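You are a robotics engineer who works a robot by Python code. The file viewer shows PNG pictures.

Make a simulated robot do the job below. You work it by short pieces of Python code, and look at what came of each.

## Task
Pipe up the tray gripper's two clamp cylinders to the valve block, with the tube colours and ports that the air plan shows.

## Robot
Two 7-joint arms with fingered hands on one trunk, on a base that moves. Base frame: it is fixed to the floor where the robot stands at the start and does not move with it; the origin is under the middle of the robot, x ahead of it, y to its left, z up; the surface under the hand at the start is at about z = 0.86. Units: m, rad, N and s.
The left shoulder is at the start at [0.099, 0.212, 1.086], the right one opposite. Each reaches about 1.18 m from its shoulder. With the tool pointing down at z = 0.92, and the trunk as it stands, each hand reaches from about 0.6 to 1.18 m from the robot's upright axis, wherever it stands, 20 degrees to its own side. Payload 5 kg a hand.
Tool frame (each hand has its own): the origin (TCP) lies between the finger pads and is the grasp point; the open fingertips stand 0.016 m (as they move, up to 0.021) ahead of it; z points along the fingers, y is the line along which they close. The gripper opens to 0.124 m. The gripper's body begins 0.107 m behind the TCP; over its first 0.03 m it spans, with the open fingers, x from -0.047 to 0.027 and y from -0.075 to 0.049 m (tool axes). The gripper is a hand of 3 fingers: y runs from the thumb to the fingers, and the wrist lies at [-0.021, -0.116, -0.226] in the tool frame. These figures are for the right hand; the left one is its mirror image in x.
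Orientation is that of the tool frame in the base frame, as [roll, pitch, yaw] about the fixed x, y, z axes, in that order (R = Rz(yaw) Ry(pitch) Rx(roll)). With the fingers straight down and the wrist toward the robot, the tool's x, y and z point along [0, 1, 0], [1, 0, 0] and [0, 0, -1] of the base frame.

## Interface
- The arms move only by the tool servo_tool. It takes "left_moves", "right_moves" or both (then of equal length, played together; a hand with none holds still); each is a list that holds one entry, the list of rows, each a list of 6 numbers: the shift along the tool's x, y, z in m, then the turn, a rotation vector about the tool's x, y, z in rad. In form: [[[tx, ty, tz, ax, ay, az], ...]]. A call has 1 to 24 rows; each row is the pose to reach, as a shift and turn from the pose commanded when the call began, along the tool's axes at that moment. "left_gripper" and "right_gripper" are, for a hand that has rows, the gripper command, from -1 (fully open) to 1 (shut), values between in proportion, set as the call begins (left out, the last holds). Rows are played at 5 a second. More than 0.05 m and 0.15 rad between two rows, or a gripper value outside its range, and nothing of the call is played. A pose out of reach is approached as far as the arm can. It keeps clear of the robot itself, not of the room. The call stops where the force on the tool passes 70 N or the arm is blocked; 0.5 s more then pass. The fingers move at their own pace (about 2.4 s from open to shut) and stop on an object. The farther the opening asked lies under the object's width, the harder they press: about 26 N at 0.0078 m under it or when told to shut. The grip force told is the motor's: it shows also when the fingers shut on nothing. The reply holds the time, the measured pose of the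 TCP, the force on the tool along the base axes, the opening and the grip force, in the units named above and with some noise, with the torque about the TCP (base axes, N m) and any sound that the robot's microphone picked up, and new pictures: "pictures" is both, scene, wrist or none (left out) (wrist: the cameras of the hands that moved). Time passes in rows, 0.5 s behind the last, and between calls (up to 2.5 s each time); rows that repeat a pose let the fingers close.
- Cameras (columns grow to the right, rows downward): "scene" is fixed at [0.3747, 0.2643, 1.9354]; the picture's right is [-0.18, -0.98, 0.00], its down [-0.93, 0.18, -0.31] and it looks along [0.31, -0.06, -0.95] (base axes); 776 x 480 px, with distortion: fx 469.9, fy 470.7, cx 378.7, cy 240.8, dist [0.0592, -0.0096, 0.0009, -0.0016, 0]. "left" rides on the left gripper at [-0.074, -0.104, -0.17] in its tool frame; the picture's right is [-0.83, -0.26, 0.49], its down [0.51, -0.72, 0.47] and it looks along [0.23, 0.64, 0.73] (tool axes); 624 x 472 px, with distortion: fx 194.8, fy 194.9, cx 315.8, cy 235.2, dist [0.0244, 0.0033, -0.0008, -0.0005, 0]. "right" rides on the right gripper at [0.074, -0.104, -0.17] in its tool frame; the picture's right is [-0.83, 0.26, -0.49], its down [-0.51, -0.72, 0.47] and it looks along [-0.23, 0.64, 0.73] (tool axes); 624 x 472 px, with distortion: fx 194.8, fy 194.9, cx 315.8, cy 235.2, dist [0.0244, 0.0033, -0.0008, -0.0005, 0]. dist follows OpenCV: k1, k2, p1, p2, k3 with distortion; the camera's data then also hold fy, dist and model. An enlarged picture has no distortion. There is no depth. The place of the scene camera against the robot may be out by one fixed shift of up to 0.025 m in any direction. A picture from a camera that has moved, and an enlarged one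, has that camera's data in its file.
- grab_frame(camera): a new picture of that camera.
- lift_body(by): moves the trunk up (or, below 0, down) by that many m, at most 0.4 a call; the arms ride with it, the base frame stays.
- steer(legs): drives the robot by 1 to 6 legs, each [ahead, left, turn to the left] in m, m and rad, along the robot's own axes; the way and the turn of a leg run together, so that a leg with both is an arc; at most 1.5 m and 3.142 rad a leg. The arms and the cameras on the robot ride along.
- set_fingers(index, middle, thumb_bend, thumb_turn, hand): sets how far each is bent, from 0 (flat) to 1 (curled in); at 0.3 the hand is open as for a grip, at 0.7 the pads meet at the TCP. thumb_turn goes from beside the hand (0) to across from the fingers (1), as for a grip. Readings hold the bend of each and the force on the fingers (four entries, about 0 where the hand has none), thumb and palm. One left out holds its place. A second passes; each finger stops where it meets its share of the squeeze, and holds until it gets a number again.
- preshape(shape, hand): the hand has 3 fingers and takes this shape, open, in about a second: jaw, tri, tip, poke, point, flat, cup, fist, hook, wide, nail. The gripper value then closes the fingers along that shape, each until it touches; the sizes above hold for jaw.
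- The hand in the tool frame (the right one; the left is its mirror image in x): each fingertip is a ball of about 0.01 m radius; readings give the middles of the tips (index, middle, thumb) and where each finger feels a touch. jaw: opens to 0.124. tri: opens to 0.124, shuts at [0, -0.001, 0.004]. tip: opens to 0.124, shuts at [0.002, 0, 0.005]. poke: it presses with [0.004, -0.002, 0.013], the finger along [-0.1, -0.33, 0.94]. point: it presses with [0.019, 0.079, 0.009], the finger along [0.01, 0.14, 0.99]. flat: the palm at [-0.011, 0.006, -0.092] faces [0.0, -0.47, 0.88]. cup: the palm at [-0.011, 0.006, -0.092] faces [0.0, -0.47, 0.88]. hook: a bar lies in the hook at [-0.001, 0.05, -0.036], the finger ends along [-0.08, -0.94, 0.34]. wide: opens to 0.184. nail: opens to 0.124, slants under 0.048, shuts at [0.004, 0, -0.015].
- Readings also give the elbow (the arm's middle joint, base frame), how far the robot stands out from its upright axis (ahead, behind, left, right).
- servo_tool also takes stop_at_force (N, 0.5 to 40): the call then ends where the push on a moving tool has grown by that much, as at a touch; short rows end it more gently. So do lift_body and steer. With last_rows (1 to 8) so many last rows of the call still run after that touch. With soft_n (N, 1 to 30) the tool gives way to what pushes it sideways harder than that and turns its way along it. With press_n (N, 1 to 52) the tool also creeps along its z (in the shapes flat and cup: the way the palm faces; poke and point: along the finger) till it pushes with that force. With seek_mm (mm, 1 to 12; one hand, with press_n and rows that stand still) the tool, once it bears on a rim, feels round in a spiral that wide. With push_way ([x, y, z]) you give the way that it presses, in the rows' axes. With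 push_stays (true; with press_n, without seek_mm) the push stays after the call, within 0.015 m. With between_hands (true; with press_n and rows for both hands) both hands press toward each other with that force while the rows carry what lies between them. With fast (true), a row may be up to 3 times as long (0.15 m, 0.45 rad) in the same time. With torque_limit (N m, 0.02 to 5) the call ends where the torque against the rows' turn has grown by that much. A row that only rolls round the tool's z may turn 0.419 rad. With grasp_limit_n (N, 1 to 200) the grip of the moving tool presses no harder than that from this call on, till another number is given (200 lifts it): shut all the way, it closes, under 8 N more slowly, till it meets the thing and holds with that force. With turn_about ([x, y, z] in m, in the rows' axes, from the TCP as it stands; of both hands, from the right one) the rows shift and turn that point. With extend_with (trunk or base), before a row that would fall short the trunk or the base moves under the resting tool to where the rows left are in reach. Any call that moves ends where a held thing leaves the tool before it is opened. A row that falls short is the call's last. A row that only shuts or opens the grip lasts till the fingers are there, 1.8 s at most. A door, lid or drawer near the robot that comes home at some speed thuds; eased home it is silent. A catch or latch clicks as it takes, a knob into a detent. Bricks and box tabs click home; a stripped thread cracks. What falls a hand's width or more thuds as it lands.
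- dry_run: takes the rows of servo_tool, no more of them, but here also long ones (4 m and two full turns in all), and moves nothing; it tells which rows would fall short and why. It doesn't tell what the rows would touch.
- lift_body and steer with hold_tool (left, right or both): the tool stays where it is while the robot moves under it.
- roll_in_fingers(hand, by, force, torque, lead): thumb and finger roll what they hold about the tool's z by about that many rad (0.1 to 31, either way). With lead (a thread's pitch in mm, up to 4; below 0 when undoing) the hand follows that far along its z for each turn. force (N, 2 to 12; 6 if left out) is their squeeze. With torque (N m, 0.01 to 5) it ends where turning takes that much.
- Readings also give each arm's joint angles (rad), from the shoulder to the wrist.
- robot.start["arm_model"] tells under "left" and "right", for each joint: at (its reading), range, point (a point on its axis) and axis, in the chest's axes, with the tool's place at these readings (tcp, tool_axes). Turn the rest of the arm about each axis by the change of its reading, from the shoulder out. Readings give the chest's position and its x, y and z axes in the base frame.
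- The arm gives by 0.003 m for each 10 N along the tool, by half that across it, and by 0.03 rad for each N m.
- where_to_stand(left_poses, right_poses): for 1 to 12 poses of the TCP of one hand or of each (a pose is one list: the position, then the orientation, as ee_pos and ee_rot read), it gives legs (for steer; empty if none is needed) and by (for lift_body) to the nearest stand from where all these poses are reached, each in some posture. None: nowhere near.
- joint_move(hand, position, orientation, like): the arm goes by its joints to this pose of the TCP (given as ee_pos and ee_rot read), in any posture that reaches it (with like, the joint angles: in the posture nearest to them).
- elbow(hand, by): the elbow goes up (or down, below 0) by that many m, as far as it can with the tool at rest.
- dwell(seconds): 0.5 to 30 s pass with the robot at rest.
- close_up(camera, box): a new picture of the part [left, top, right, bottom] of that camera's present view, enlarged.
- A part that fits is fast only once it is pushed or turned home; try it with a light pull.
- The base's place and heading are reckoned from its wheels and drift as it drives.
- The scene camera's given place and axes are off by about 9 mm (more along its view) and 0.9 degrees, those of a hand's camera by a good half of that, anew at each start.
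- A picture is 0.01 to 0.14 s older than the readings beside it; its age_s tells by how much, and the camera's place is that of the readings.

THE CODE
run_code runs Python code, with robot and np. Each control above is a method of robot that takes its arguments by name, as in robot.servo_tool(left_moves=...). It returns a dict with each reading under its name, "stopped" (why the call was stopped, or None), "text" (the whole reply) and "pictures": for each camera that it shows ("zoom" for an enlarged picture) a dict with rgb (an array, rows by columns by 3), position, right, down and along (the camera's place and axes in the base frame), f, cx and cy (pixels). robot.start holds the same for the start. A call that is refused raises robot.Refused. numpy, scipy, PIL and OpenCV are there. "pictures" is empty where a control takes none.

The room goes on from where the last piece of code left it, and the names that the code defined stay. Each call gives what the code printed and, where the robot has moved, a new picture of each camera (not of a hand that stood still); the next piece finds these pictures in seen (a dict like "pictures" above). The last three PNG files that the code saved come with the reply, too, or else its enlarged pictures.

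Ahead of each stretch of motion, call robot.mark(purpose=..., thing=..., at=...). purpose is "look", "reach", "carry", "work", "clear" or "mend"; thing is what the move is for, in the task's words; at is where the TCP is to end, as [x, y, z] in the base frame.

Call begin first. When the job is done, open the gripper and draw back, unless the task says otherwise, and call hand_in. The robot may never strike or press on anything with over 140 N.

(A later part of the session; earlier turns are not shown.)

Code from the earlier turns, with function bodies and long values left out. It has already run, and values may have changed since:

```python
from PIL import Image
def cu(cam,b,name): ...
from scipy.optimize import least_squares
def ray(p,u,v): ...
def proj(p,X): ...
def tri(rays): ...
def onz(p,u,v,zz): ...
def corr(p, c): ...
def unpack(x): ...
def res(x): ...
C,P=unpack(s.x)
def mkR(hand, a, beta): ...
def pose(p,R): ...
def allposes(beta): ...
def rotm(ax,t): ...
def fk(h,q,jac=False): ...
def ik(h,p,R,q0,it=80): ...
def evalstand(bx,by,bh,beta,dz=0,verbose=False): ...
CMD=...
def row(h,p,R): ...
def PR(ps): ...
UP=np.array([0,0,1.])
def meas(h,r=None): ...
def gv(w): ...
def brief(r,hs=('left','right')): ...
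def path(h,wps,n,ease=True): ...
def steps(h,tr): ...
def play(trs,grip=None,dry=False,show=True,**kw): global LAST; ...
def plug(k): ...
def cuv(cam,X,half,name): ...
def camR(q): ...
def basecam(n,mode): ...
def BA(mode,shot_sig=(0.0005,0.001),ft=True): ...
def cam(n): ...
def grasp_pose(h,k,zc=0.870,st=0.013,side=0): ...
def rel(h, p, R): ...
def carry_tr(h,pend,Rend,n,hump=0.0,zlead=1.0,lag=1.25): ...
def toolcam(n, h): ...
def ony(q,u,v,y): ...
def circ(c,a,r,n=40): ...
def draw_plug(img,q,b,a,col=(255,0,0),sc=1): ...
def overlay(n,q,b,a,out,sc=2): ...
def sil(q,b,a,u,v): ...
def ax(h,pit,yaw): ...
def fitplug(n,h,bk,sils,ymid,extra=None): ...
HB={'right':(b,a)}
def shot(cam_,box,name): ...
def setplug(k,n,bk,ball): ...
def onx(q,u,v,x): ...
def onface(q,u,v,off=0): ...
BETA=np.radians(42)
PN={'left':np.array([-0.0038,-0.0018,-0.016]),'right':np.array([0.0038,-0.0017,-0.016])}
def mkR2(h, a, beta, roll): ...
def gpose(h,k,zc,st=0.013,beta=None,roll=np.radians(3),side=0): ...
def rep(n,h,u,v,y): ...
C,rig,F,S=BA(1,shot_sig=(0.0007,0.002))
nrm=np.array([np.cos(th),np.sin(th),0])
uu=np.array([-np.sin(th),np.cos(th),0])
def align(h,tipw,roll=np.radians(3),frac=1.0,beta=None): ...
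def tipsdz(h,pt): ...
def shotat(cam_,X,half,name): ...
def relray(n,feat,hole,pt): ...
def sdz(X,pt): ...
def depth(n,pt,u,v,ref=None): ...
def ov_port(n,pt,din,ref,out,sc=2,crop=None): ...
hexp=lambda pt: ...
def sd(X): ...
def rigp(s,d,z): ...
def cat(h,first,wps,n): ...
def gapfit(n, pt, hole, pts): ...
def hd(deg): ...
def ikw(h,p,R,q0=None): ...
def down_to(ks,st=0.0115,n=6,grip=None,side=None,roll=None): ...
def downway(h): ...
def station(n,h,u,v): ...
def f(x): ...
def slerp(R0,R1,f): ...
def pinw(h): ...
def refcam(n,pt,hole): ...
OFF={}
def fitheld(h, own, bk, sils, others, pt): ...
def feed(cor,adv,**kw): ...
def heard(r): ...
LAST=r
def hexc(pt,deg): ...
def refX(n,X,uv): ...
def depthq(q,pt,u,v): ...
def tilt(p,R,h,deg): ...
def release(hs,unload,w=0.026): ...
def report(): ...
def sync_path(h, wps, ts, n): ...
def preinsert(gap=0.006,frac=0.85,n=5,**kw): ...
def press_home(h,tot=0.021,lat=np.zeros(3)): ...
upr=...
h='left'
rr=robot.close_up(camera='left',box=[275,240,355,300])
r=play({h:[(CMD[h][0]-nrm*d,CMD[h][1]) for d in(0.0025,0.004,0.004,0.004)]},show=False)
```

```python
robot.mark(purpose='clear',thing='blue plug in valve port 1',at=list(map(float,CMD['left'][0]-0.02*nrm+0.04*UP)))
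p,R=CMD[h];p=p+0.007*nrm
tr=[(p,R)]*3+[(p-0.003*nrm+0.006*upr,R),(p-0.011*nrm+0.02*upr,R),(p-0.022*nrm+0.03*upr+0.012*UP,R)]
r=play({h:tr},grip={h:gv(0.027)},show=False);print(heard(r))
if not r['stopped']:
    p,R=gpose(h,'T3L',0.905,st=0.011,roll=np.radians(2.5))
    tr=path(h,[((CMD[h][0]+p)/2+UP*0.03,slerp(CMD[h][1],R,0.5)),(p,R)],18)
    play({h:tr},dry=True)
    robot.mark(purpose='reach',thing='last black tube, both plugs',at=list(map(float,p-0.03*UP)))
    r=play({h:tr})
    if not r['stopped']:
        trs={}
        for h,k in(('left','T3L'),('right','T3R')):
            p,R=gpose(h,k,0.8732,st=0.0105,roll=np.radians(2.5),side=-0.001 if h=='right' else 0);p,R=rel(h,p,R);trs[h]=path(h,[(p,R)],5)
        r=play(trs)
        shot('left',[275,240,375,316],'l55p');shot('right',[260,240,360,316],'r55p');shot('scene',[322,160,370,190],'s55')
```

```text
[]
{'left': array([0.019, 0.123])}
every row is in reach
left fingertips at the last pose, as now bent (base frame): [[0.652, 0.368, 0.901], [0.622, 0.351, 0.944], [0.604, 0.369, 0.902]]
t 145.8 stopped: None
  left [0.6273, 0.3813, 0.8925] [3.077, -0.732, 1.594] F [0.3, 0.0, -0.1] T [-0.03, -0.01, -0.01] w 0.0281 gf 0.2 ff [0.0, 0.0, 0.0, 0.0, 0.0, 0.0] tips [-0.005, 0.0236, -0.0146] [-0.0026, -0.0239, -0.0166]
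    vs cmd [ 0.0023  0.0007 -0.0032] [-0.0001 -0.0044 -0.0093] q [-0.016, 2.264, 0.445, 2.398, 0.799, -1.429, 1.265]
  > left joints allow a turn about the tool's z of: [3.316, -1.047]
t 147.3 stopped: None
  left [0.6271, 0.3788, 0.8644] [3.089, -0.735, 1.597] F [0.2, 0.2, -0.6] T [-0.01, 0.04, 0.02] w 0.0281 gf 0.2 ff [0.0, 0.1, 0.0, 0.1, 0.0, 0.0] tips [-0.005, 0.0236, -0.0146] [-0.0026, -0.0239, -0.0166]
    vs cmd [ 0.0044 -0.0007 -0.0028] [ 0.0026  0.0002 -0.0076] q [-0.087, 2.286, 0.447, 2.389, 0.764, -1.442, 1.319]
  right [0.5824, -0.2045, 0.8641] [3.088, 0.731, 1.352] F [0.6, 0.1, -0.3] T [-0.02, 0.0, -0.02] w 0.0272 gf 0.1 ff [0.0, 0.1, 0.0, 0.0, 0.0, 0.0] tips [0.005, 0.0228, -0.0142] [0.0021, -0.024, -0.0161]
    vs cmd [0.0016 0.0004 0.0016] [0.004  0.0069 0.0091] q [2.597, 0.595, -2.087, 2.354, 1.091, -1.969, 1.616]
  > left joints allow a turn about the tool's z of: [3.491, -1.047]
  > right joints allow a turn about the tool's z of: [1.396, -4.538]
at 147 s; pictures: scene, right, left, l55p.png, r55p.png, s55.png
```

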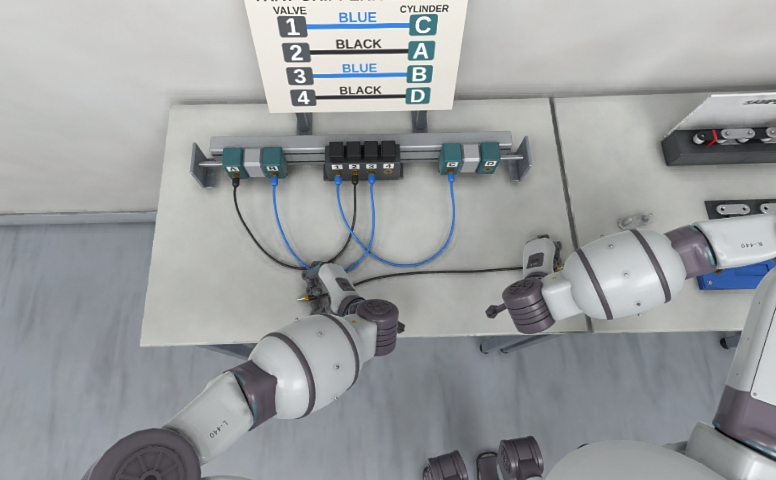

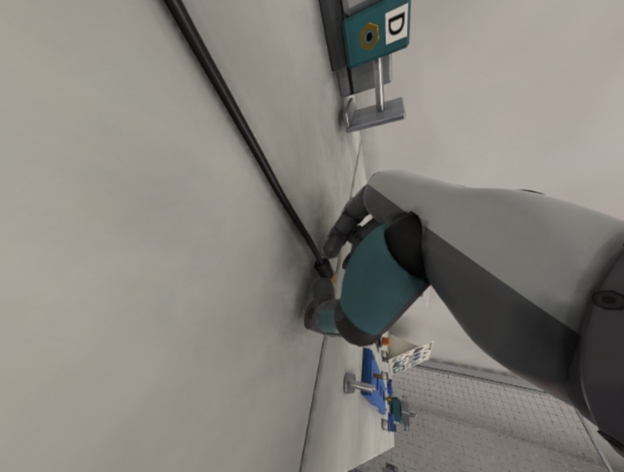

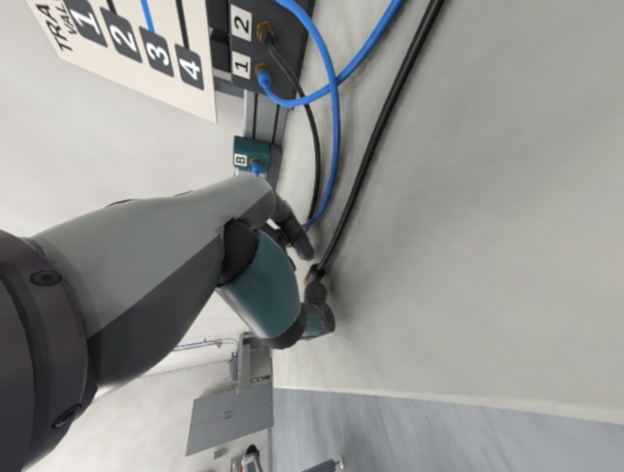

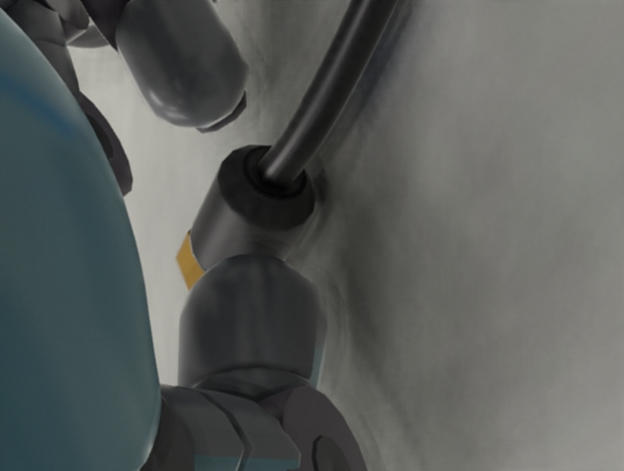

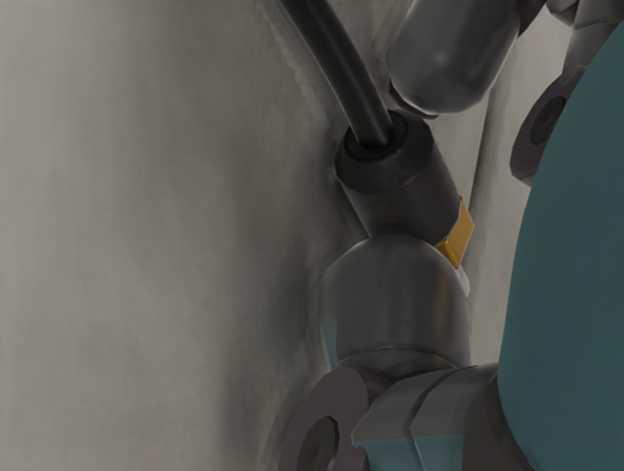

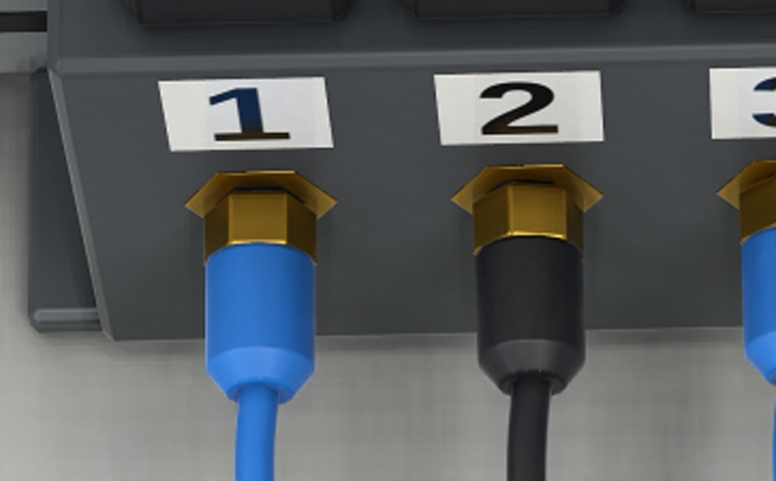

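```python
bl=station('l55p','left',275,171);br=station('r55p','right',375,136)
trs={}
for h,b in(('left',bl),('right',br)):
    p,R=CMD[h];a=R@ax(h,BETA,0);a[2]=0;t=np.array(LAST[h+'_fingertips']);m=(t[0]+t[2])/2;st=(m-b)@ax(h,BETA,0)
    dy=np.clip((b[1]+0.002)*0.7,-0.003,0.003);da=np.clip(0.0112-st,-0.003,0.003);y=R[:,1].copy();y[2]=0;print(h,dy,da)
    trs[h]=[(p+y*dy+a*da-0.0008*UP,R)]*3
r=play(trs,press_n=3,show=False);print(heard(r),[(r[h+'_ee_pos'],r[h+'_ft_force'],r[h+'_finger forces']) for h in trs])
r=play({h:[CMD[h]]*5 for h in CMD},grip={'left':1,'right':1},press_n=3,grasp_limit_n=5)
shot('left',[275,240,355,300],'l56p');shot('right',[280,240,360,300],'r56p')
```

```text
l55p bk [-0.016  -0.0056 -0.0203] station 0.0122 below pinch 0.0047
r55p bk [ 0.0136  0.0006 -0.0181] station 0.0094 below pinch 0.0045
left -0.002540918668774519 -0.0010055826675930413
right 0.0018387833364939836 0.0017961084472346827
[] [([0.6231, 0.3804, 0.8615], [0.3, 0.0, 2.4], [0.0, 0.0, 0.0, 0.1, 2.2, 0.0]), ([0.5845, -0.2059, 0.8609], [-0.2, 0.8, 4.2], [0.6, 0.0, 0.0, 0.1, 2.7, 0.0])]
t 150.4 stopped: None
  left [0.625, 0.3798, 0.8631] [3.084, -0.732, 1.602] F [1.4, 0.3, 5.5] T [-0.07, -0.06, 0.01] w 0.0104 gf 5.6 ff [9.1, 0.0, 0.0, 0.1, 4.1, 0.0] tips [-0.0051, 0.0142, -0.0144] [-0.0038, -0.0184, -0.0162]
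    vs cmd [ 0.0019 -0.0006  0.0016] [-0.0029 -0.0023  0.002 ] q [-0.089, 2.281, 0.443, 2.393, 0.756, -1.442, 1.325]
  right [0.5846, -0.2059, 0.8614] [3.085, 0.727, 1.351] F [0.7, 0.4, 2.8] T [0.03, 0.0, 0.01] w 0.0118 gf 4.6 ff [7.0, 0.1, 0.1, 0.1, 3.9, 0.0] tips [0.006, 0.0146, -0.0146] [0.0029, -0.0181, -0.0161]
    vs cmd [0.0001 0.     0.0005] [ 0.0018 -0.0012 -0.0013] q [2.595, 0.6, -2.089, 2.353, 1.084, -1.965, 1.613]
  > left_mean force: [1.3, 0.84, 5.21]
  > left_touch: [[-0.0076, 0.0069, -0.0087], -, [-0.0029, -0.0107, -0.0115]]
  > right_mean force: [1.12, -0.44, 4.05]
  > right_touch: [[0.0054, 0.0072, -0.009], -, [0.0035, -0.0104, -0.0127]]
  > left joints allow a turn about the tool's z of: [3.491, -1.047]
  > right joints allow a turn about the tool's z of: [1.396, -4.538]
at 150 s; pictures: scene, right, left, l56p.png, r56p.png
```

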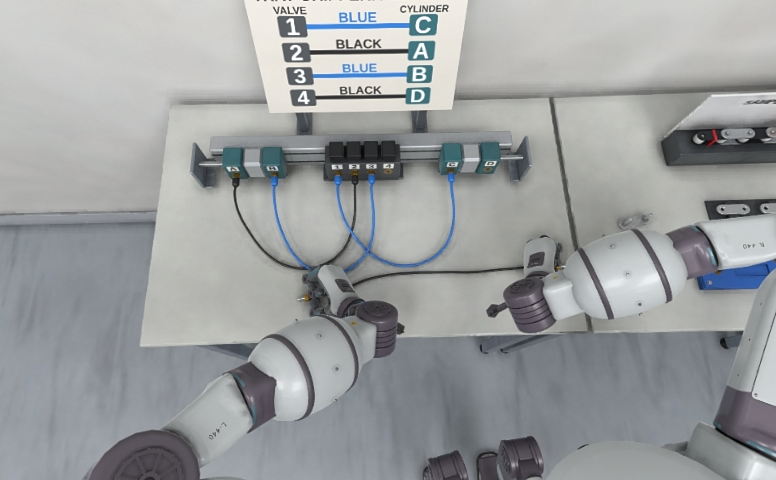

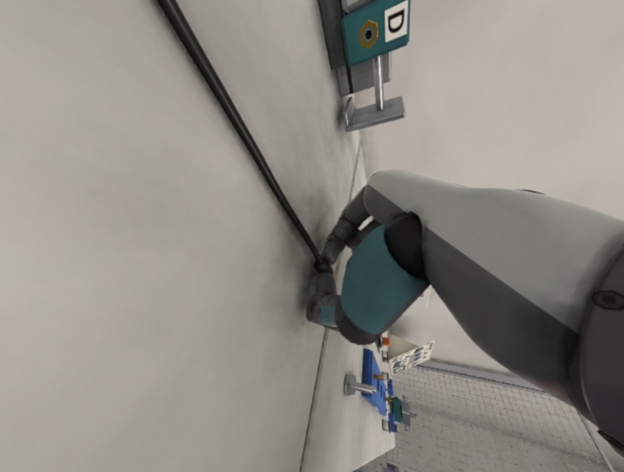

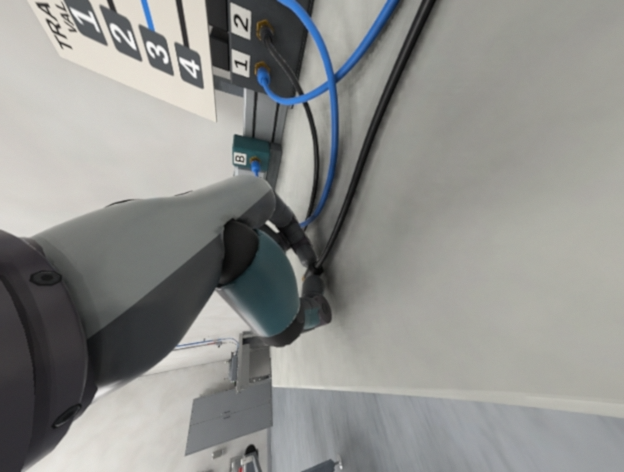

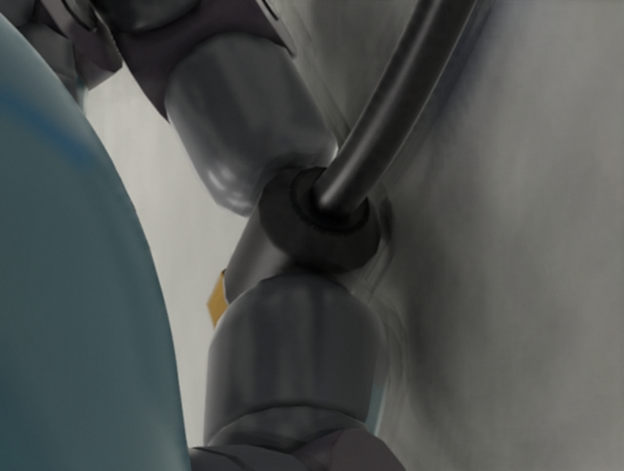

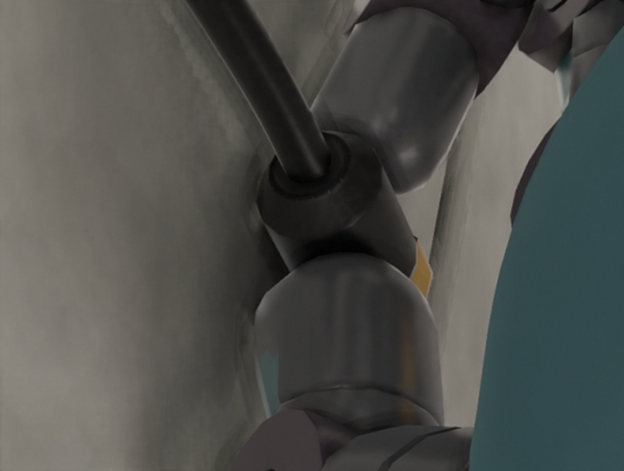

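```python
ROLL={'left':np.radians(-22),'right':np.radians(4)};PT={'left':'4','right':'D'}
W={'left':[(0.108,-0.282,0.955),(0.02,-0.185,1.01),(-0.058,-0.08,0.985),(-0.06,-0.058,0.93)],
   'right':[(-0.425,-0.232,0.955),(-0.365,-0.165,1.01),(-0.302,-0.08,0.985),(-0.30,-0.058,0.93)]}
def mk():
    trs={}
    for h in W:
        R0=CMD[h][1];R2=mkR2(h,nrm,BETA,ROLL[h])
        trs[h]=sync_path(h,[(rigp(*w),slerp(R0,R2,f)) for w,f in zip(W[h],(0.1,0.58,0.97,1))],[0.15,0.5,0.85,1],23)
    return trs
trs=mk();rr=play(trs,dry=True)
print([round(float(np.linalg.norm((a[0]+a[1]@PN['left'])-(b[0]+b[1]@PN['right']))),3) for a,b in zip(trs['left'],trs['right'])][:8],np.linalg.norm(pinw('left')-pinw('right')))
cp=np.array(LAST['chest position']);cR=np.array(LAST['chest axes']).T
ok='every row is in reach' in rr['text']
for h,pt in PT.items():
    for be in(42,34):
        R2=mkR2(h,nrm,np.radians(be),ROLL[h]);p2=P[pt]-0.008*nrm-R2@PN[h]
        t=robot.dry_run(**{h+'_moves':[[row(h,*trs[h][i]) for i in(5,11,17,22)]+[row(h,p2,R2)]]})['text'].split('\n')[0][:300]
        print(h,be,ikw(h,p2,R2),t);ok&=t.startswith('every row')
print(ok)
```

```text
{'left': array([0.026, 0.129]), 'right': array([0.021, 0.115])}
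every row is in reach
left fingertips at the last pose, as now bent (base frame): [[0.818, 0.138, 0.92], [0.796, 0.139, 0.973], [0.822, 0.166, 0.935]]
right fingertips at the last pose, as now bent (base frame): [[0.781, -0.073, 0.928], [0.757, -0.09, 0.978], [0.777, -0.104, 0.93]]
[0.557, 0.553, 0.547, 0.539, 0.529, 0.515, 0.496, 0.473] 0.559825506463894
left 42 (array([-0.65,  2.37,  1.25,  1.71, -1.53,  0.76,  1.99]), np.float64(0.0), 1, np.float64(0.2), array([0.45, 0.52, 1.17])) every row is in reach
left 34 (array([-0.67,  2.41,  1.3 ,  1.63, -1.44,  0.89,  1.99]), np.float64(0.0), 1, np.float64(0.15), array([0.47, 0.5 , 1.17])) every row is in reach
right 42 (array([ 2.12,  0.88, -1.46,  1.91,  1.12, -0.71, -0.42]), np.float64(0.0), 3, np.float64(0.6), array([ 0.43, -0.56,  1.06])) every row is in reach
right 34 (array([ 2.13,  0.86, -1.44,  1.84,  1.33, -0.77, -0.53]), np.float64(0.0), 3, np.float64(0.67), array([ 0.44, -0.55,  1.06])) every row is in reach
True
at 150 s; pictures: scene
```

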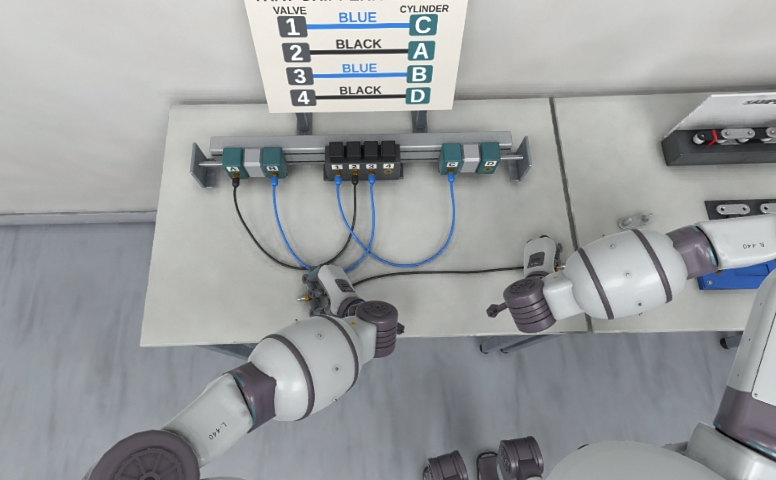

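```python
robot.mark(purpose='carry',thing='last black tube to valve port 4 and cylinder port D',at=list(map(float,P['4']-0.02*nrm)))
r=play({h:[(CMD[h][0]+UP*d,CMD[h][1]) for d in(0.004,0.011,0.02,0.03)] for h in W},grasp_limit_n=18,show=False)
print(heard(r),[r[h+'_finger forces'] for h in W])
if not r['stopped']:
    trs=mk();print({h:steps(h,trs[h]) for h in W})
    r=play(trs)
    shot('left',[275,240,355,300],'l57p');shot('right',[280,240,360,300],'r57p');shot('scene',[350,145,520,250],'s57')
```

```text
[] [[7.7, 0.1, 0.0, 0.0, 7.7, 0.0], [7.3, 0.0, 0.0, 0.0, 7.2, 0.0]]
{'left': (np.float64(0.026020741672758477), np.float64(0.12864874519710928)), 'right': (np.float64(0.019422650953501028), np.float64(0.11528383665147447))}
t 157.0 stopped: None
  left [0.835, 0.1516, 0.9193] [-2.648, -0.669, -0.489] F [-0.3, -0.4, -0.1] T [-0.04, 0.02, 0.0] w 0.0084 gf 7.8 ff [7.7, 0.1, 0.0, 0.0, 7.4, 0.1] tips [-0.0048, 0.0124, -0.014] [-0.0031, -0.0175, -0.0164]
    vs cmd [ 0.0014  0.0024 -0.0014] [-0.0029  0.0018  0.001 ] q [-0.309, 2.41, 0.834, 1.854, 1.773, -0.527, -1.11]
  right [0.7957, -0.0878, 0.9191] [3.048, 0.734, 2.903] F [0.4, 1.0, -0.3] T [0.01, -0.04, 0.01] w 0.0096 gf 8.7 ff [7.2, 0.0, 0.0, 0.0, 7.3, 0.0] tips [0.0062, 0.0138, -0.014] [0.0043, -0.0179, -0.0165]
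    vs cmd [ 0.002  -0.0009 -0.0017] [-0.0009 -0.003  -0.0086] q [2.454, 0.908, -1.848, 2.051, 1.009, -0.585, -0.12]
  > left_touch: [[-0.0026, 0.0054, -0.0098], -, [-0.0014, -0.0102, -0.0096]]
  > right_touch: [[0.0028, 0.0062, -0.0096], -, [0.0011, -0.0105, -0.0091]]
  > left joints allow a turn about the tool's z of: [1.222, -0.175]
  > right joints allow a turn about the tool's z of: [2.094, -3.665]
at 157 s; pictures: scene, right, left, l57p.png, r57p.png, s57.png
```

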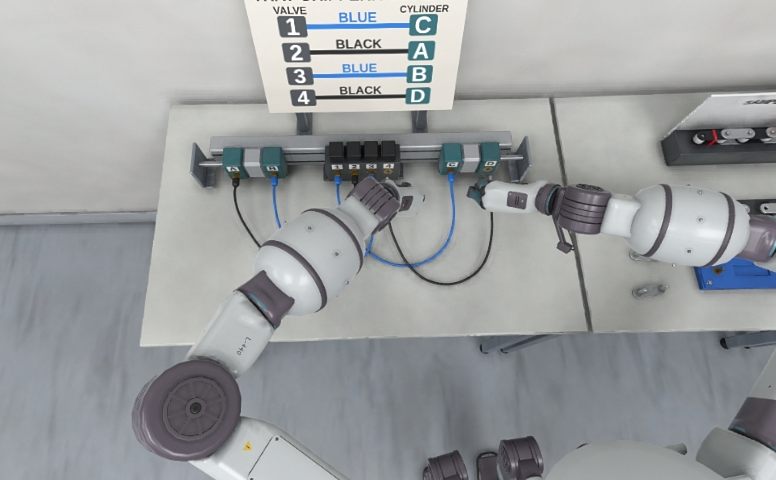

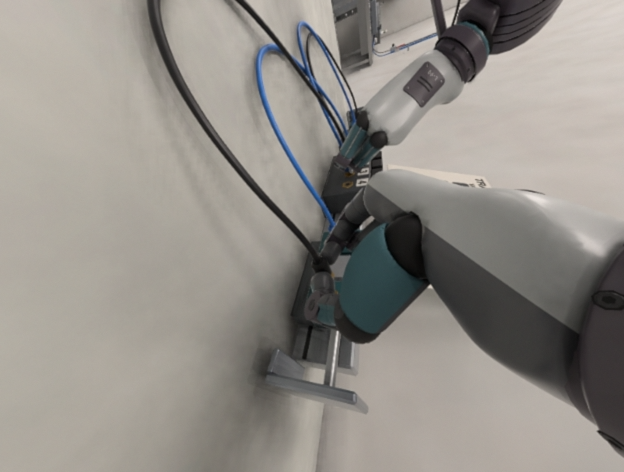

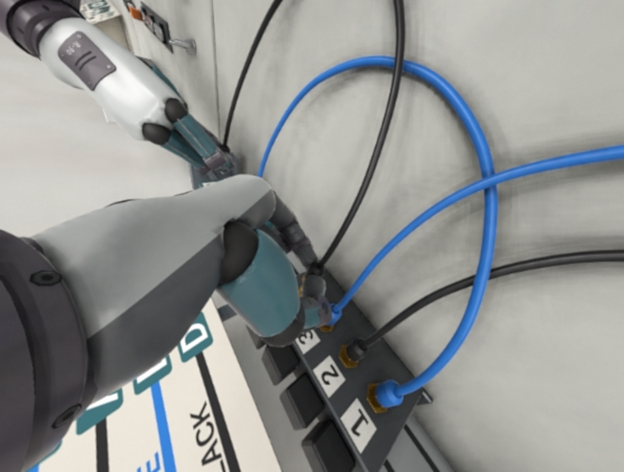

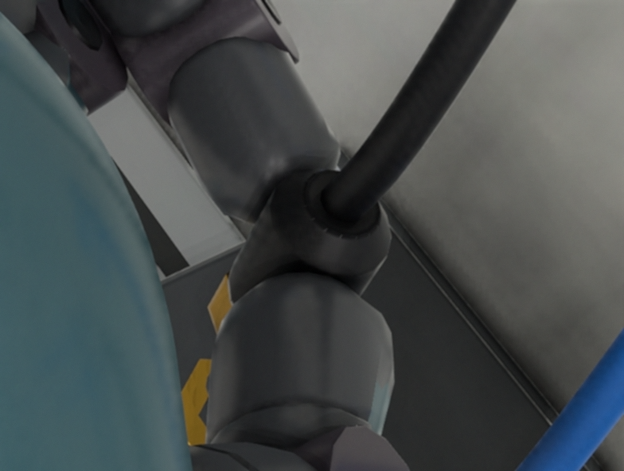

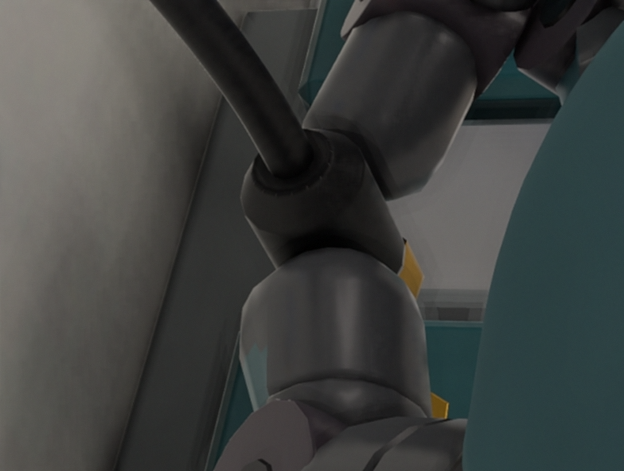

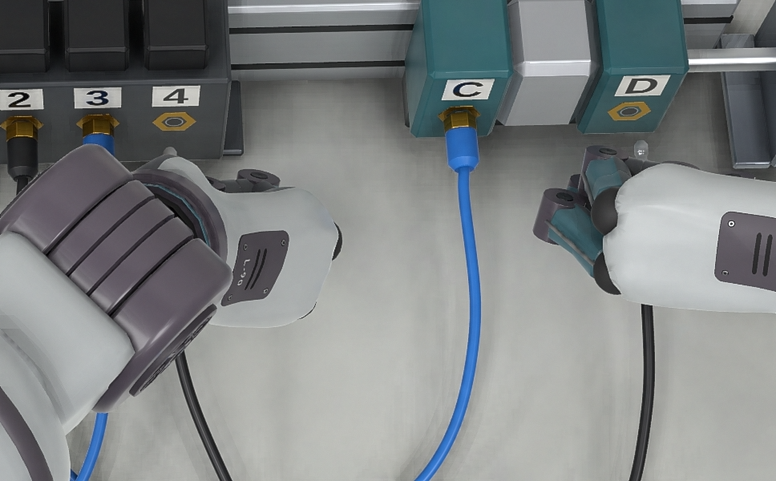

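```python
shotat('left',pinw('right')+0.025*nrm,34,'l57o');shotat('right',pinw('left')+0.025*nrm,34,'r57o')
```

```text
at 157 s; pictures: l57o.png, r57o.png
```

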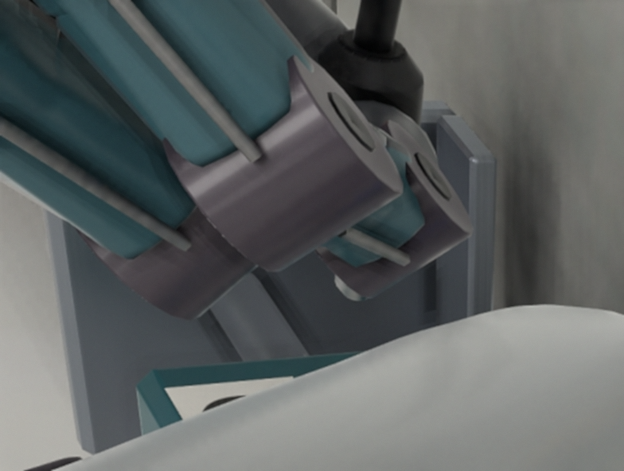

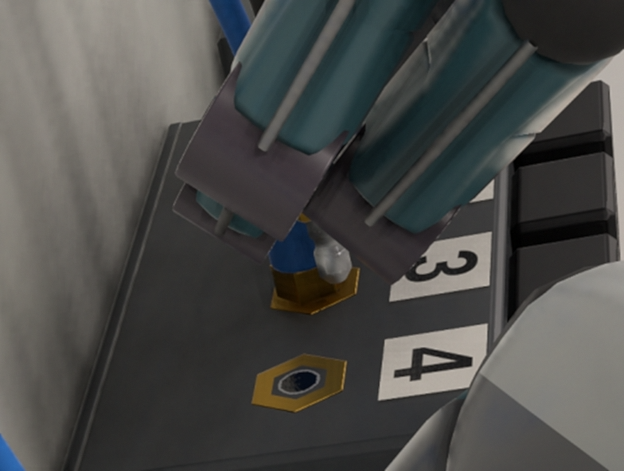

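```python
s4=refcam('s57','4',(174,121));sD=refcam('s57','D',(629,111));r4=refcam('r57o','4',(299,382))
lD=cam('l57o')
X=rig[:3]+(-0.28)*uu+0.0415*UP;print('D top corner predicted',proj(lD,X),proj(lD,rig[:3]+(-0.32)*uu+0.0415*UP))
fitheld('left','l57p',(343,202),[(270,195),(232,270),(386,258),(361,293)],[(r4,'ball',334,265,2),(s4,'ball',170,156,1.2)],'4')
fitheld('right','r57p',(285,165),[(246,218),(277,268),(366,160),(402,235)],[(lD,'bk',372,48,6),(lD,'ball',352,282,6),(sD,'ball',641,150,0.8)],'D')
shot('left',[335,330,425,425],'l57q')
print([(pt,d,proj(cam('l57q'),hexc(pt,d))[0].round(0).tolist()) for pt in '12' for d in(0,60,120)])
```

```text
s57 shift [-0.2  0.9]
  s57 shift [0.3 0.6]
  r57o shift [-2.3 -2.8]
D top corner predicted [[209.3351 482.5011]] [[136.0494 357.0523]]
left bk [-0.0158 -0.0027 -0.0186] pitch,yaw [38.   0.5] station 0.0114 below 0.0046 off [-0.0001 -0.001   0.0006]
  res [-0.   0.   0.9 -0.6  0.6  0.  -0.1  0.1 -0.3 -0.1 -0.9  0.5 -0.7 -0.8  0.  -1.3]
  tip vs port [  3.1 -20.5  11.6] axis yaw,elev [-1.9  3.5]
right bk [ 0.0178 -0.0015 -0.0203] pitch,yaw [37.  -1.6] station 0.0131 below 0.0035 off [ 0.0001  0.0004 -0.0014]
  res [ 1.5 -0.9 -0.3 -0.3  1.4  0.1  0.4 -0.5 -0.4  0.   0.3 -1.2  0.2 -1.9  0.1 -2.2 -0.7 -1.7]
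  tip vs port [ -1.3 -22.2   9.7] axis yaw,elev [-2.4  5.1]
[('1', 0, [341.0, 399.0]), ('1', 60, [285.0, 408.0]), ('1', 120, [239.0, 340.0]), ('2', 0, [190.0, 183.0]), ('2', 60, [138.0, 188.0]), ('2', 120, [100.0, 132.0])]
at 157 s; pictures: l57q.png
```

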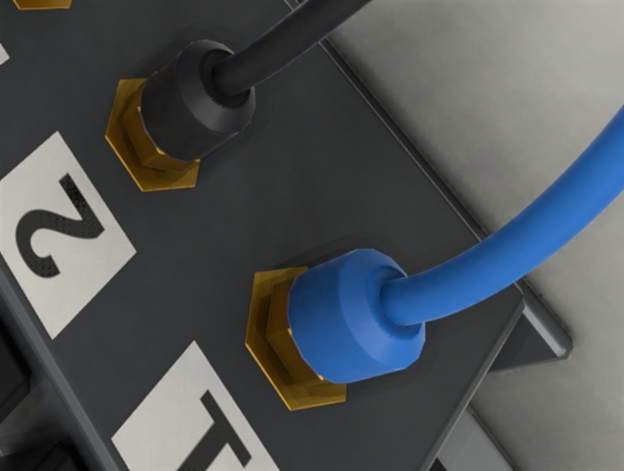

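```python
lD=dict(cam('l57o'));lD['cx']+=5;lD['cy']+=14
fitheld('right','r57p',(285,165),[(246,218),(277,268),(366,160),(402,235)],[(lD,'bk',372,48,6),(lD,'ball',352,282,6),(sD,'ball',641,150,0.8)],'D')
r=preinsert(grasp_limit_n=22)
shot('right',[280,240,360,300],'r58p');shotat('right',P['4']-0.012*nrm,30,'r58o');shot('scene',[365,150,515,205],'s58')
```

```text
right bk [ 0.0181 -0.0019 -0.0208] pitch,yaw [37.1 -0.7] station 0.0136 below 0.0033 off [-0.0003  0.0002 -0.0008]
  res [ 1.3 -0.9 -0.5 -0.2  1.3 -0.3  0.  -0.2 -0.4 -0.2  0.2 -0.6 -0.1 -0.8  0.1 -0.5 -0.2 -0.6]
  tip vs port [ -1.2 -23.1  10.5] axis yaw,elev [-1.5  5. ]
t 158.7 stopped: None
  left [0.8492, 0.1442, 0.9079] [-2.662, -0.616, -0.448] F [0.3, 0.3, -0.5] T [0.0, 0.01, -0.02] w 0.0084 gf 10.7 ff [9.4, 0.0, 0.1, 0.0, 9.2, 0.0] tips [-0.0057, 0.0128, -0.0138] [-0.0031, -0.0175, -0.0164]
    vs cmd [ 0.0017  0.0001 -0.0018] [-0.0005  0.0043  0.0055] q [-0.386, 2.435, 0.908, 1.785, 1.782, -0.602, -1.1]
  right [0.8125, -0.0904, 0.9106] [3.057, 0.656, 2.937] F [-0.8, 0.0, 0.0] T [0.0, -0.05, -0.04] w 0.0096 gf 10.2 ff [8.4, 0.0, 0.0, 0.1, 8.4, 0.0] tips [0.0062, 0.0138, -0.014] [0.0043, -0.0179, -0.0165]
    vs cmd [ 0.0016 -0.0011 -0.0005] [-0.0042  0.0004 -0.0041] q [2.489, 0.876, -1.904, 1.96, 1.241, -0.522, -0.29]
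  > left_touch: [[-0.0017, 0.0058, -0.0082], -, [-0.0013, -0.0099, -0.0089]]
  > right_touch: [[0.0018, 0.0064, -0.0092], -, [0.0017, -0.0096, -0.0076]]
  > left joints allow a turn about the tool's z of: [1.047, -0.175]
  > right joints allow a turn about the tool's z of: [2.269, -3.491]
left predicted tip [-1.1 -4.9 -1. ]
right predicted tip [-0.3 -5.5  0.4]
at 159 s; pictures: scene, right, left, r58p.png, r58o.png, s58.png
```

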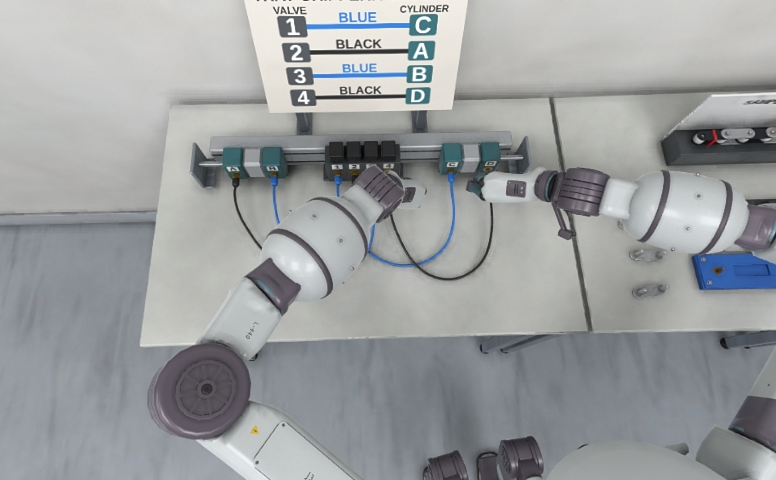

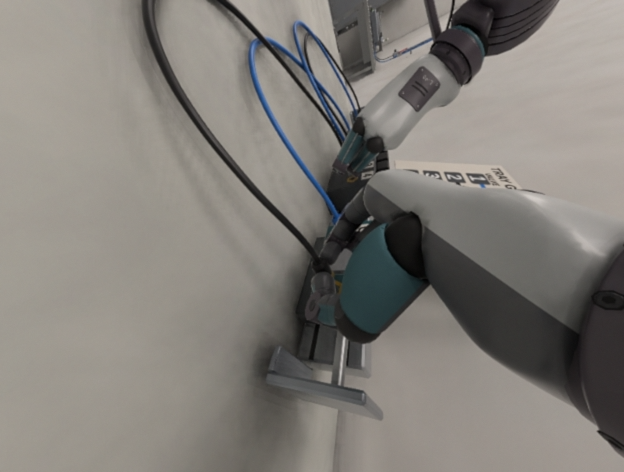

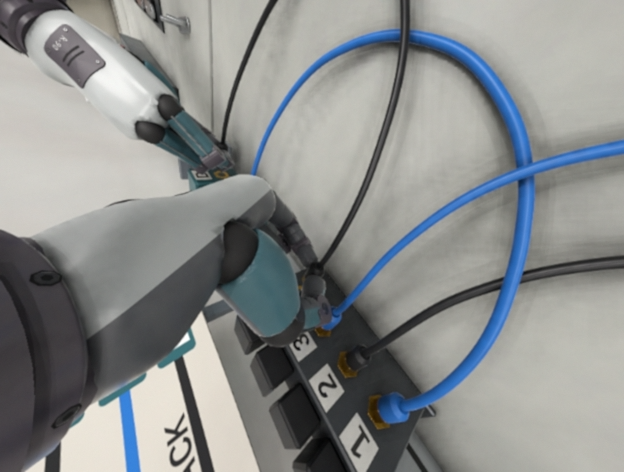

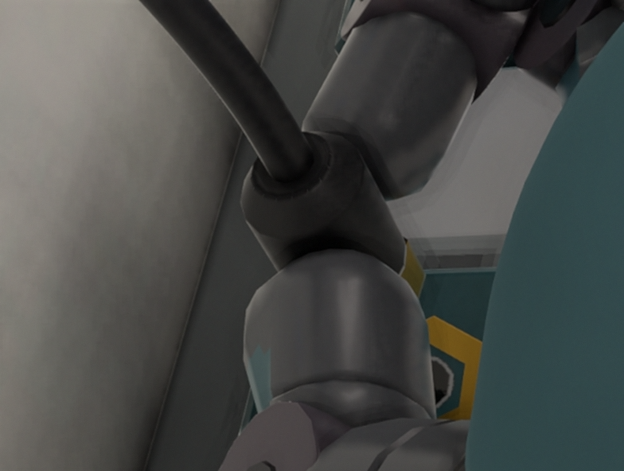

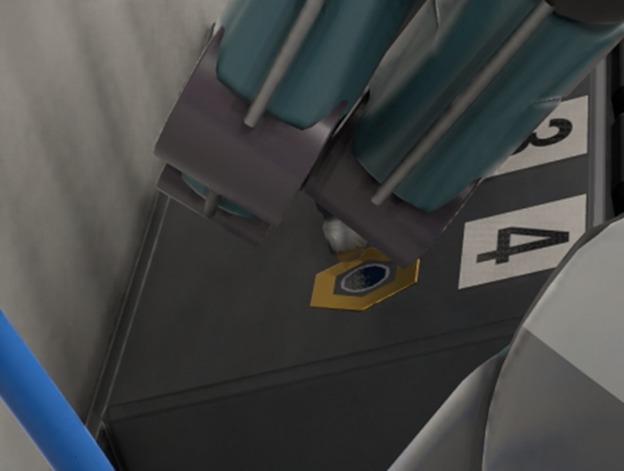

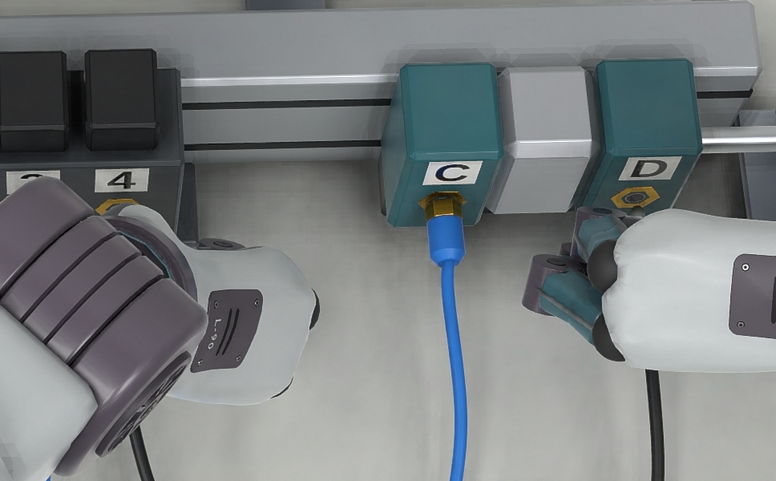

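```python
shot('left',[275,240,355,300],'l58p');shotat('left',P['D']-0.018*nrm,34,'l58o');shot('scene',[469,156,517,186],'s58D')
```

```text
at 159 s; pictures: l58p.png, l58o.png, s58D.png
```

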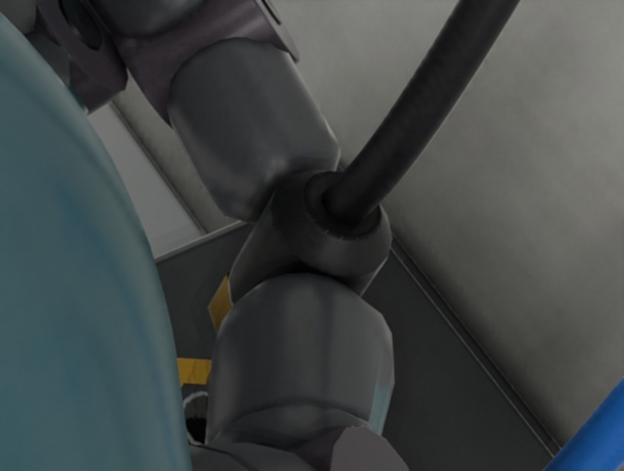

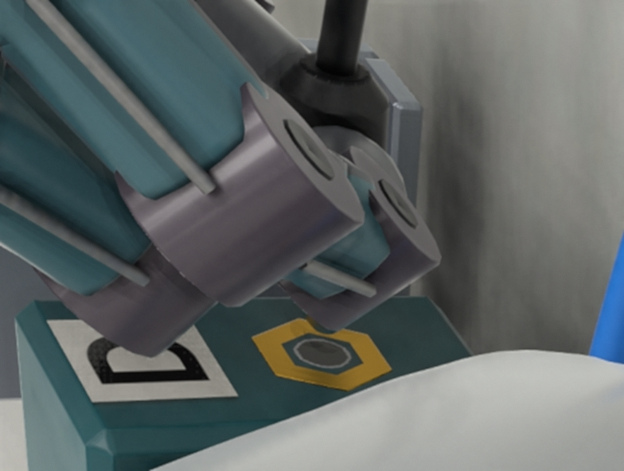

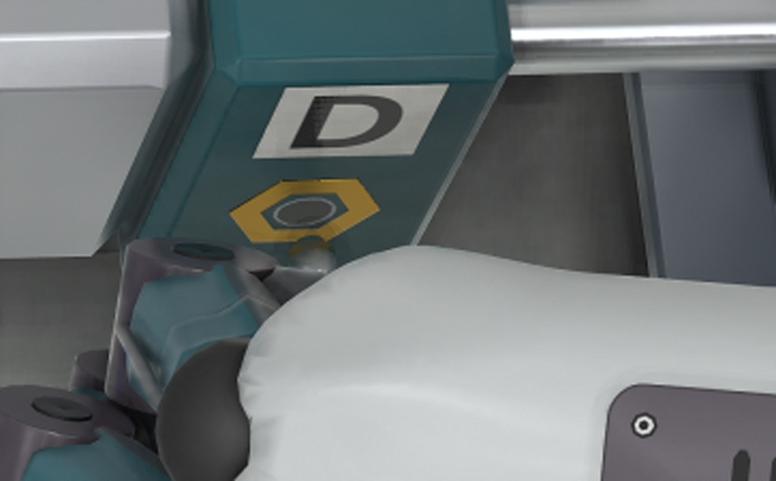

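```python
def solve_tip(h,pt,views):
    p,R=meas(h);b,a=HB[h];X0=p+OFF[h]
    def f(x):
        r=list(x/0.0015)
        for c,st,u,v,sg in views:
            if st=='own':
                q=toolcam(c,h);r+=list((proj(q,R.T@(P[pt]-X0-x))[0]-[u,v])/sg)
            else:r+=list((proj(c,X0+x+R@(b+st*a))[0]-[u,v])/sg)
        return r
    s=least_squares(f,np.zeros(3));t=sdz(X0+s.x+R@(b+0.0472*a),pt);print(h,'tip',t,'res',s.fun.round(1));return t
r4=refcam('r58o','4',(365,278));sD=refcam('s58D','D',(305,212));lD=refcam('l58o','D',(325,352))
tl=solve_tip('left','4',[(r4,0.043,344,235,2),('l58p','own',207,417,5)])
tr_=solve_tip('right','D',[(sD,0.043,312,260,2.5),(lD,0,337,68,4),('r58p','own',431,382,4)])
```

```text
r58o shift [-0.8 -0.8]
  s58D shift [ 0.1 -0.4]
  l58o shift [-6.5 -6.1]
left tip [-0.2 -5.3 -1.5] res [-0.1  0.6 -0.3  0.2  0.1 -0.   0.3]
right tip [-0.5 -3.8 -0.6] res [ 1.1 -0.3 -0.7  0.4  0.7  1.1  0.1 -1.7 -0.1]
at 159 s; pictures: none, as the robot has not moved
```

```python
robot.mark(purpose='work',thing='last black tube plugs into ports 4 and D',at=list(map(float,CMD['right'][0]+0.022*nrm)))
r=feed({'left':0.0003*uu+0.0014*UP,'right':0.0005*uu+0.0005*UP},{'left':0.0135,'right':0.012})
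shotat('left',P['D']-0.018*nrm,34,'l59o');shotat('right',P['4']-0.012*nrm,30,'r59o');shot('right',[280,240,360,300],'r59p')
```

```text
t 160.2 stopped: None
  left [0.8593, 0.1435, 0.909] [-2.662, -0.616, -0.45] F [-3.1, 0.0, -1.1] T [0.04, -0.03, -0.02] w 0.009 gf 18.8 ff [13.3, 0.0, 0.0, 0.0, 12.0, 0.0] tips [-0.0057, 0.0128, -0.0138] [-0.0031, -0.0175, -0.0164]
    vs cmd [-0.0016  0.0013 -0.0021] [-0.0005  0.0043  0.0035] q [-0.401, 2.447, 0.92, 1.751, 1.808, -0.609, -1.133]
  right [0.8223, -0.0919, 0.9111] [3.057, 0.656, 2.937] F [-2.2, 0.2, -0.8] T [0.0, -0.01, 0.01] w 0.0095 gf 13.2 ff [10.1, 0.0, 0.0, 0.1, 9.9, 0.0] tips [0.0047, 0.0135, -0.0143] [0.0043, -0.0179, -0.0165]
    vs cmd [-0.0005 -0.0011 -0.0005] [-0.0042  0.0004 -0.0041] q [2.487, 0.867, -1.904, 1.93, 1.278, -0.515, -0.33]
  > left_touch: [[-0.0016, 0.005, -0.0085], -, [-0.0008, -0.0099, -0.009]]
  > right_touch: [[0.0024, 0.0069, -0.0078], -, [0.001, -0.0094, -0.0096]]
  > left joints allow a turn about the tool's z of: [0.873, -0.349]
  > right joints allow a turn about the tool's z of: [2.269, -3.316]
left F s,d,z [-0.5 -3.1 -1.1] tips [array([-14.2, -31.1,  -4.3]), array([ 12.4, -30.9,  10.5])] [13.3, 0.0, 0.0, 0.0, 12.0, 0.0]
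right F s,d,z [-0.2 -2.2 -0.8] tips [array([ 14.9, -28.1,   5.3]), array([-16.6, -28.7,   5.1])] [10.1, 0.0, 0.0, 0.1, 9.9, 0.0]
at 160 s; pictures: scene, right, left, l59o.png, r59o.png, r59p.png
```

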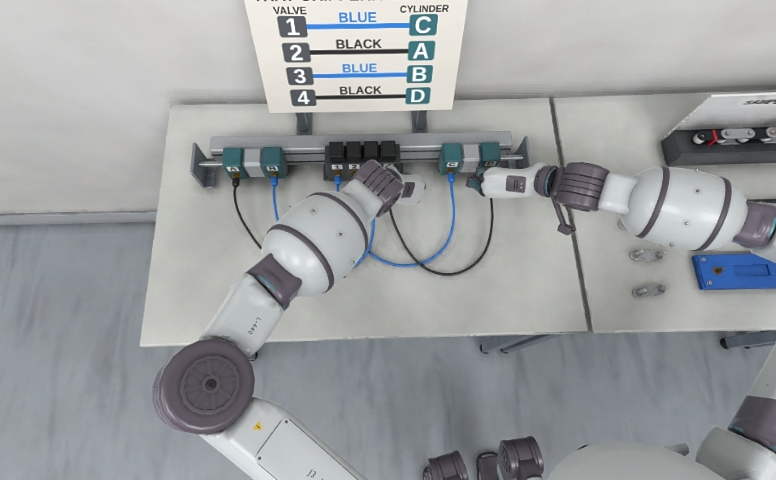

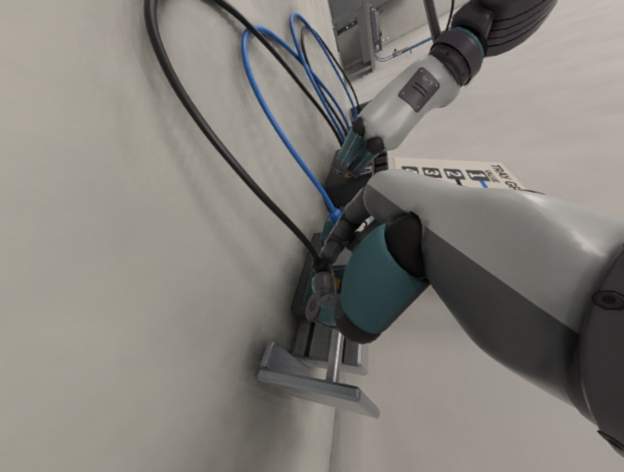

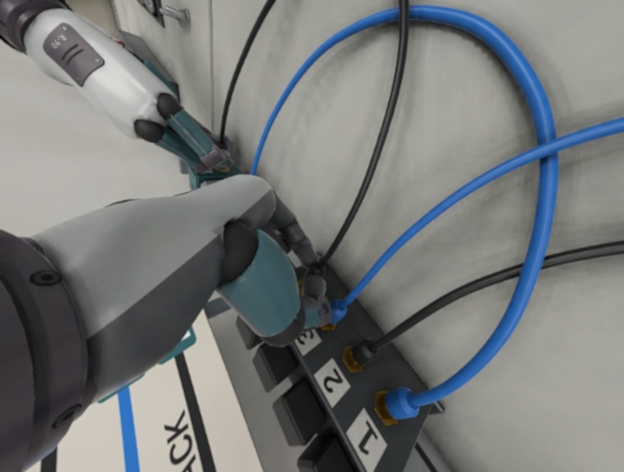

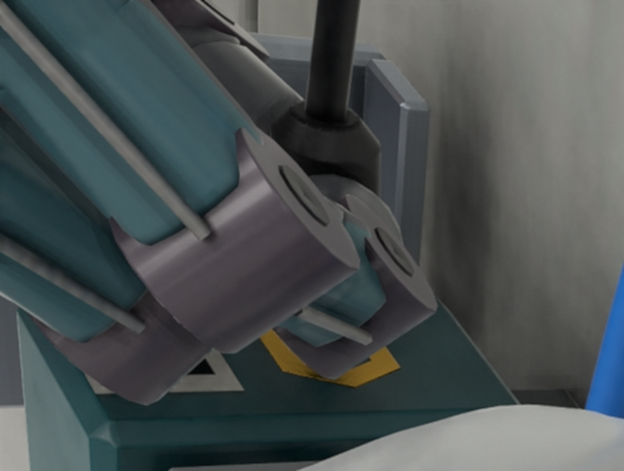

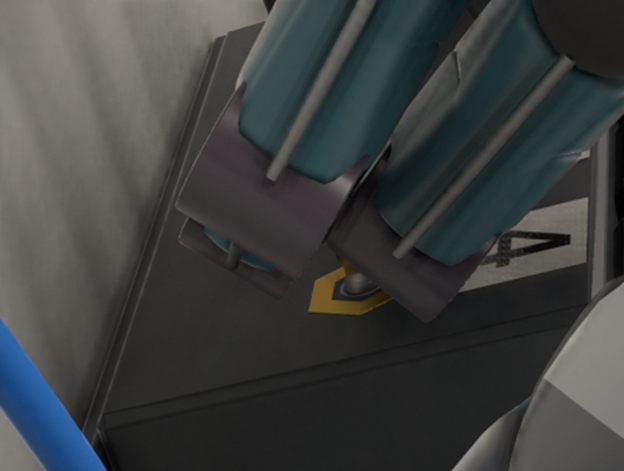

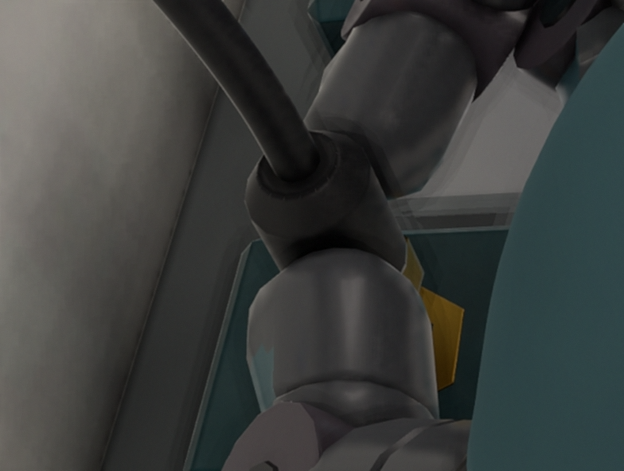

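```python
r=press_home('left',0.022,lat=-0.0003*UP);print(r['left_joint angles'])
r=press_home('right',0.022,lat=-0.0003*UP)
shot('left',[275,240,355,300],'l60p');shot('right',[280,240,360,300],'r60p')
```

```text
left ['heard: snap', "stopped in row 7 (left hand): the force on the tool changed by as much as was asked; the commanded pose now lies on the row's line, as far along as the tool got"]
left F s,d,z [ 0.8 -6.8  2.5] tips [array([-14.6, -18. ,  -3.8]), array([ 12.1, -16.9,   9.9])] [20.7, 0.0, 0.1, 0.1, 21.1, 0.1]
right F s,d,z [-0.8 -1.1  0. ] tips [array([ 14.9, -29.3,   6.3]), array([-17. , -29.5,   6.9])] [8.6, 0.0, 0.0, 0.0, 8.7, 0.0]
[-0.456, 2.449, 0.99, 1.705, 1.791, -0.654, -1.143]
right []
left F s,d,z [ 0.1 -3.4  0.8] tips [array([-14.7, -18.2,  -3.7]), array([ 12.1, -17.1,  10. ])] [19.6, 0.0, 0.1, 0.1, 19.4, 0.0]
right F s,d,z [  1.  -12.9   3.6] tips [array([ 14.2, -12.3,   8.7]), array([-16.4, -10.4,   9.1])] [20.6, 1.3, 0.0, 0.1, 19.7, 0.0]
at 164 s; pictures: scene, right, left, l60p.png, r60p.png
```

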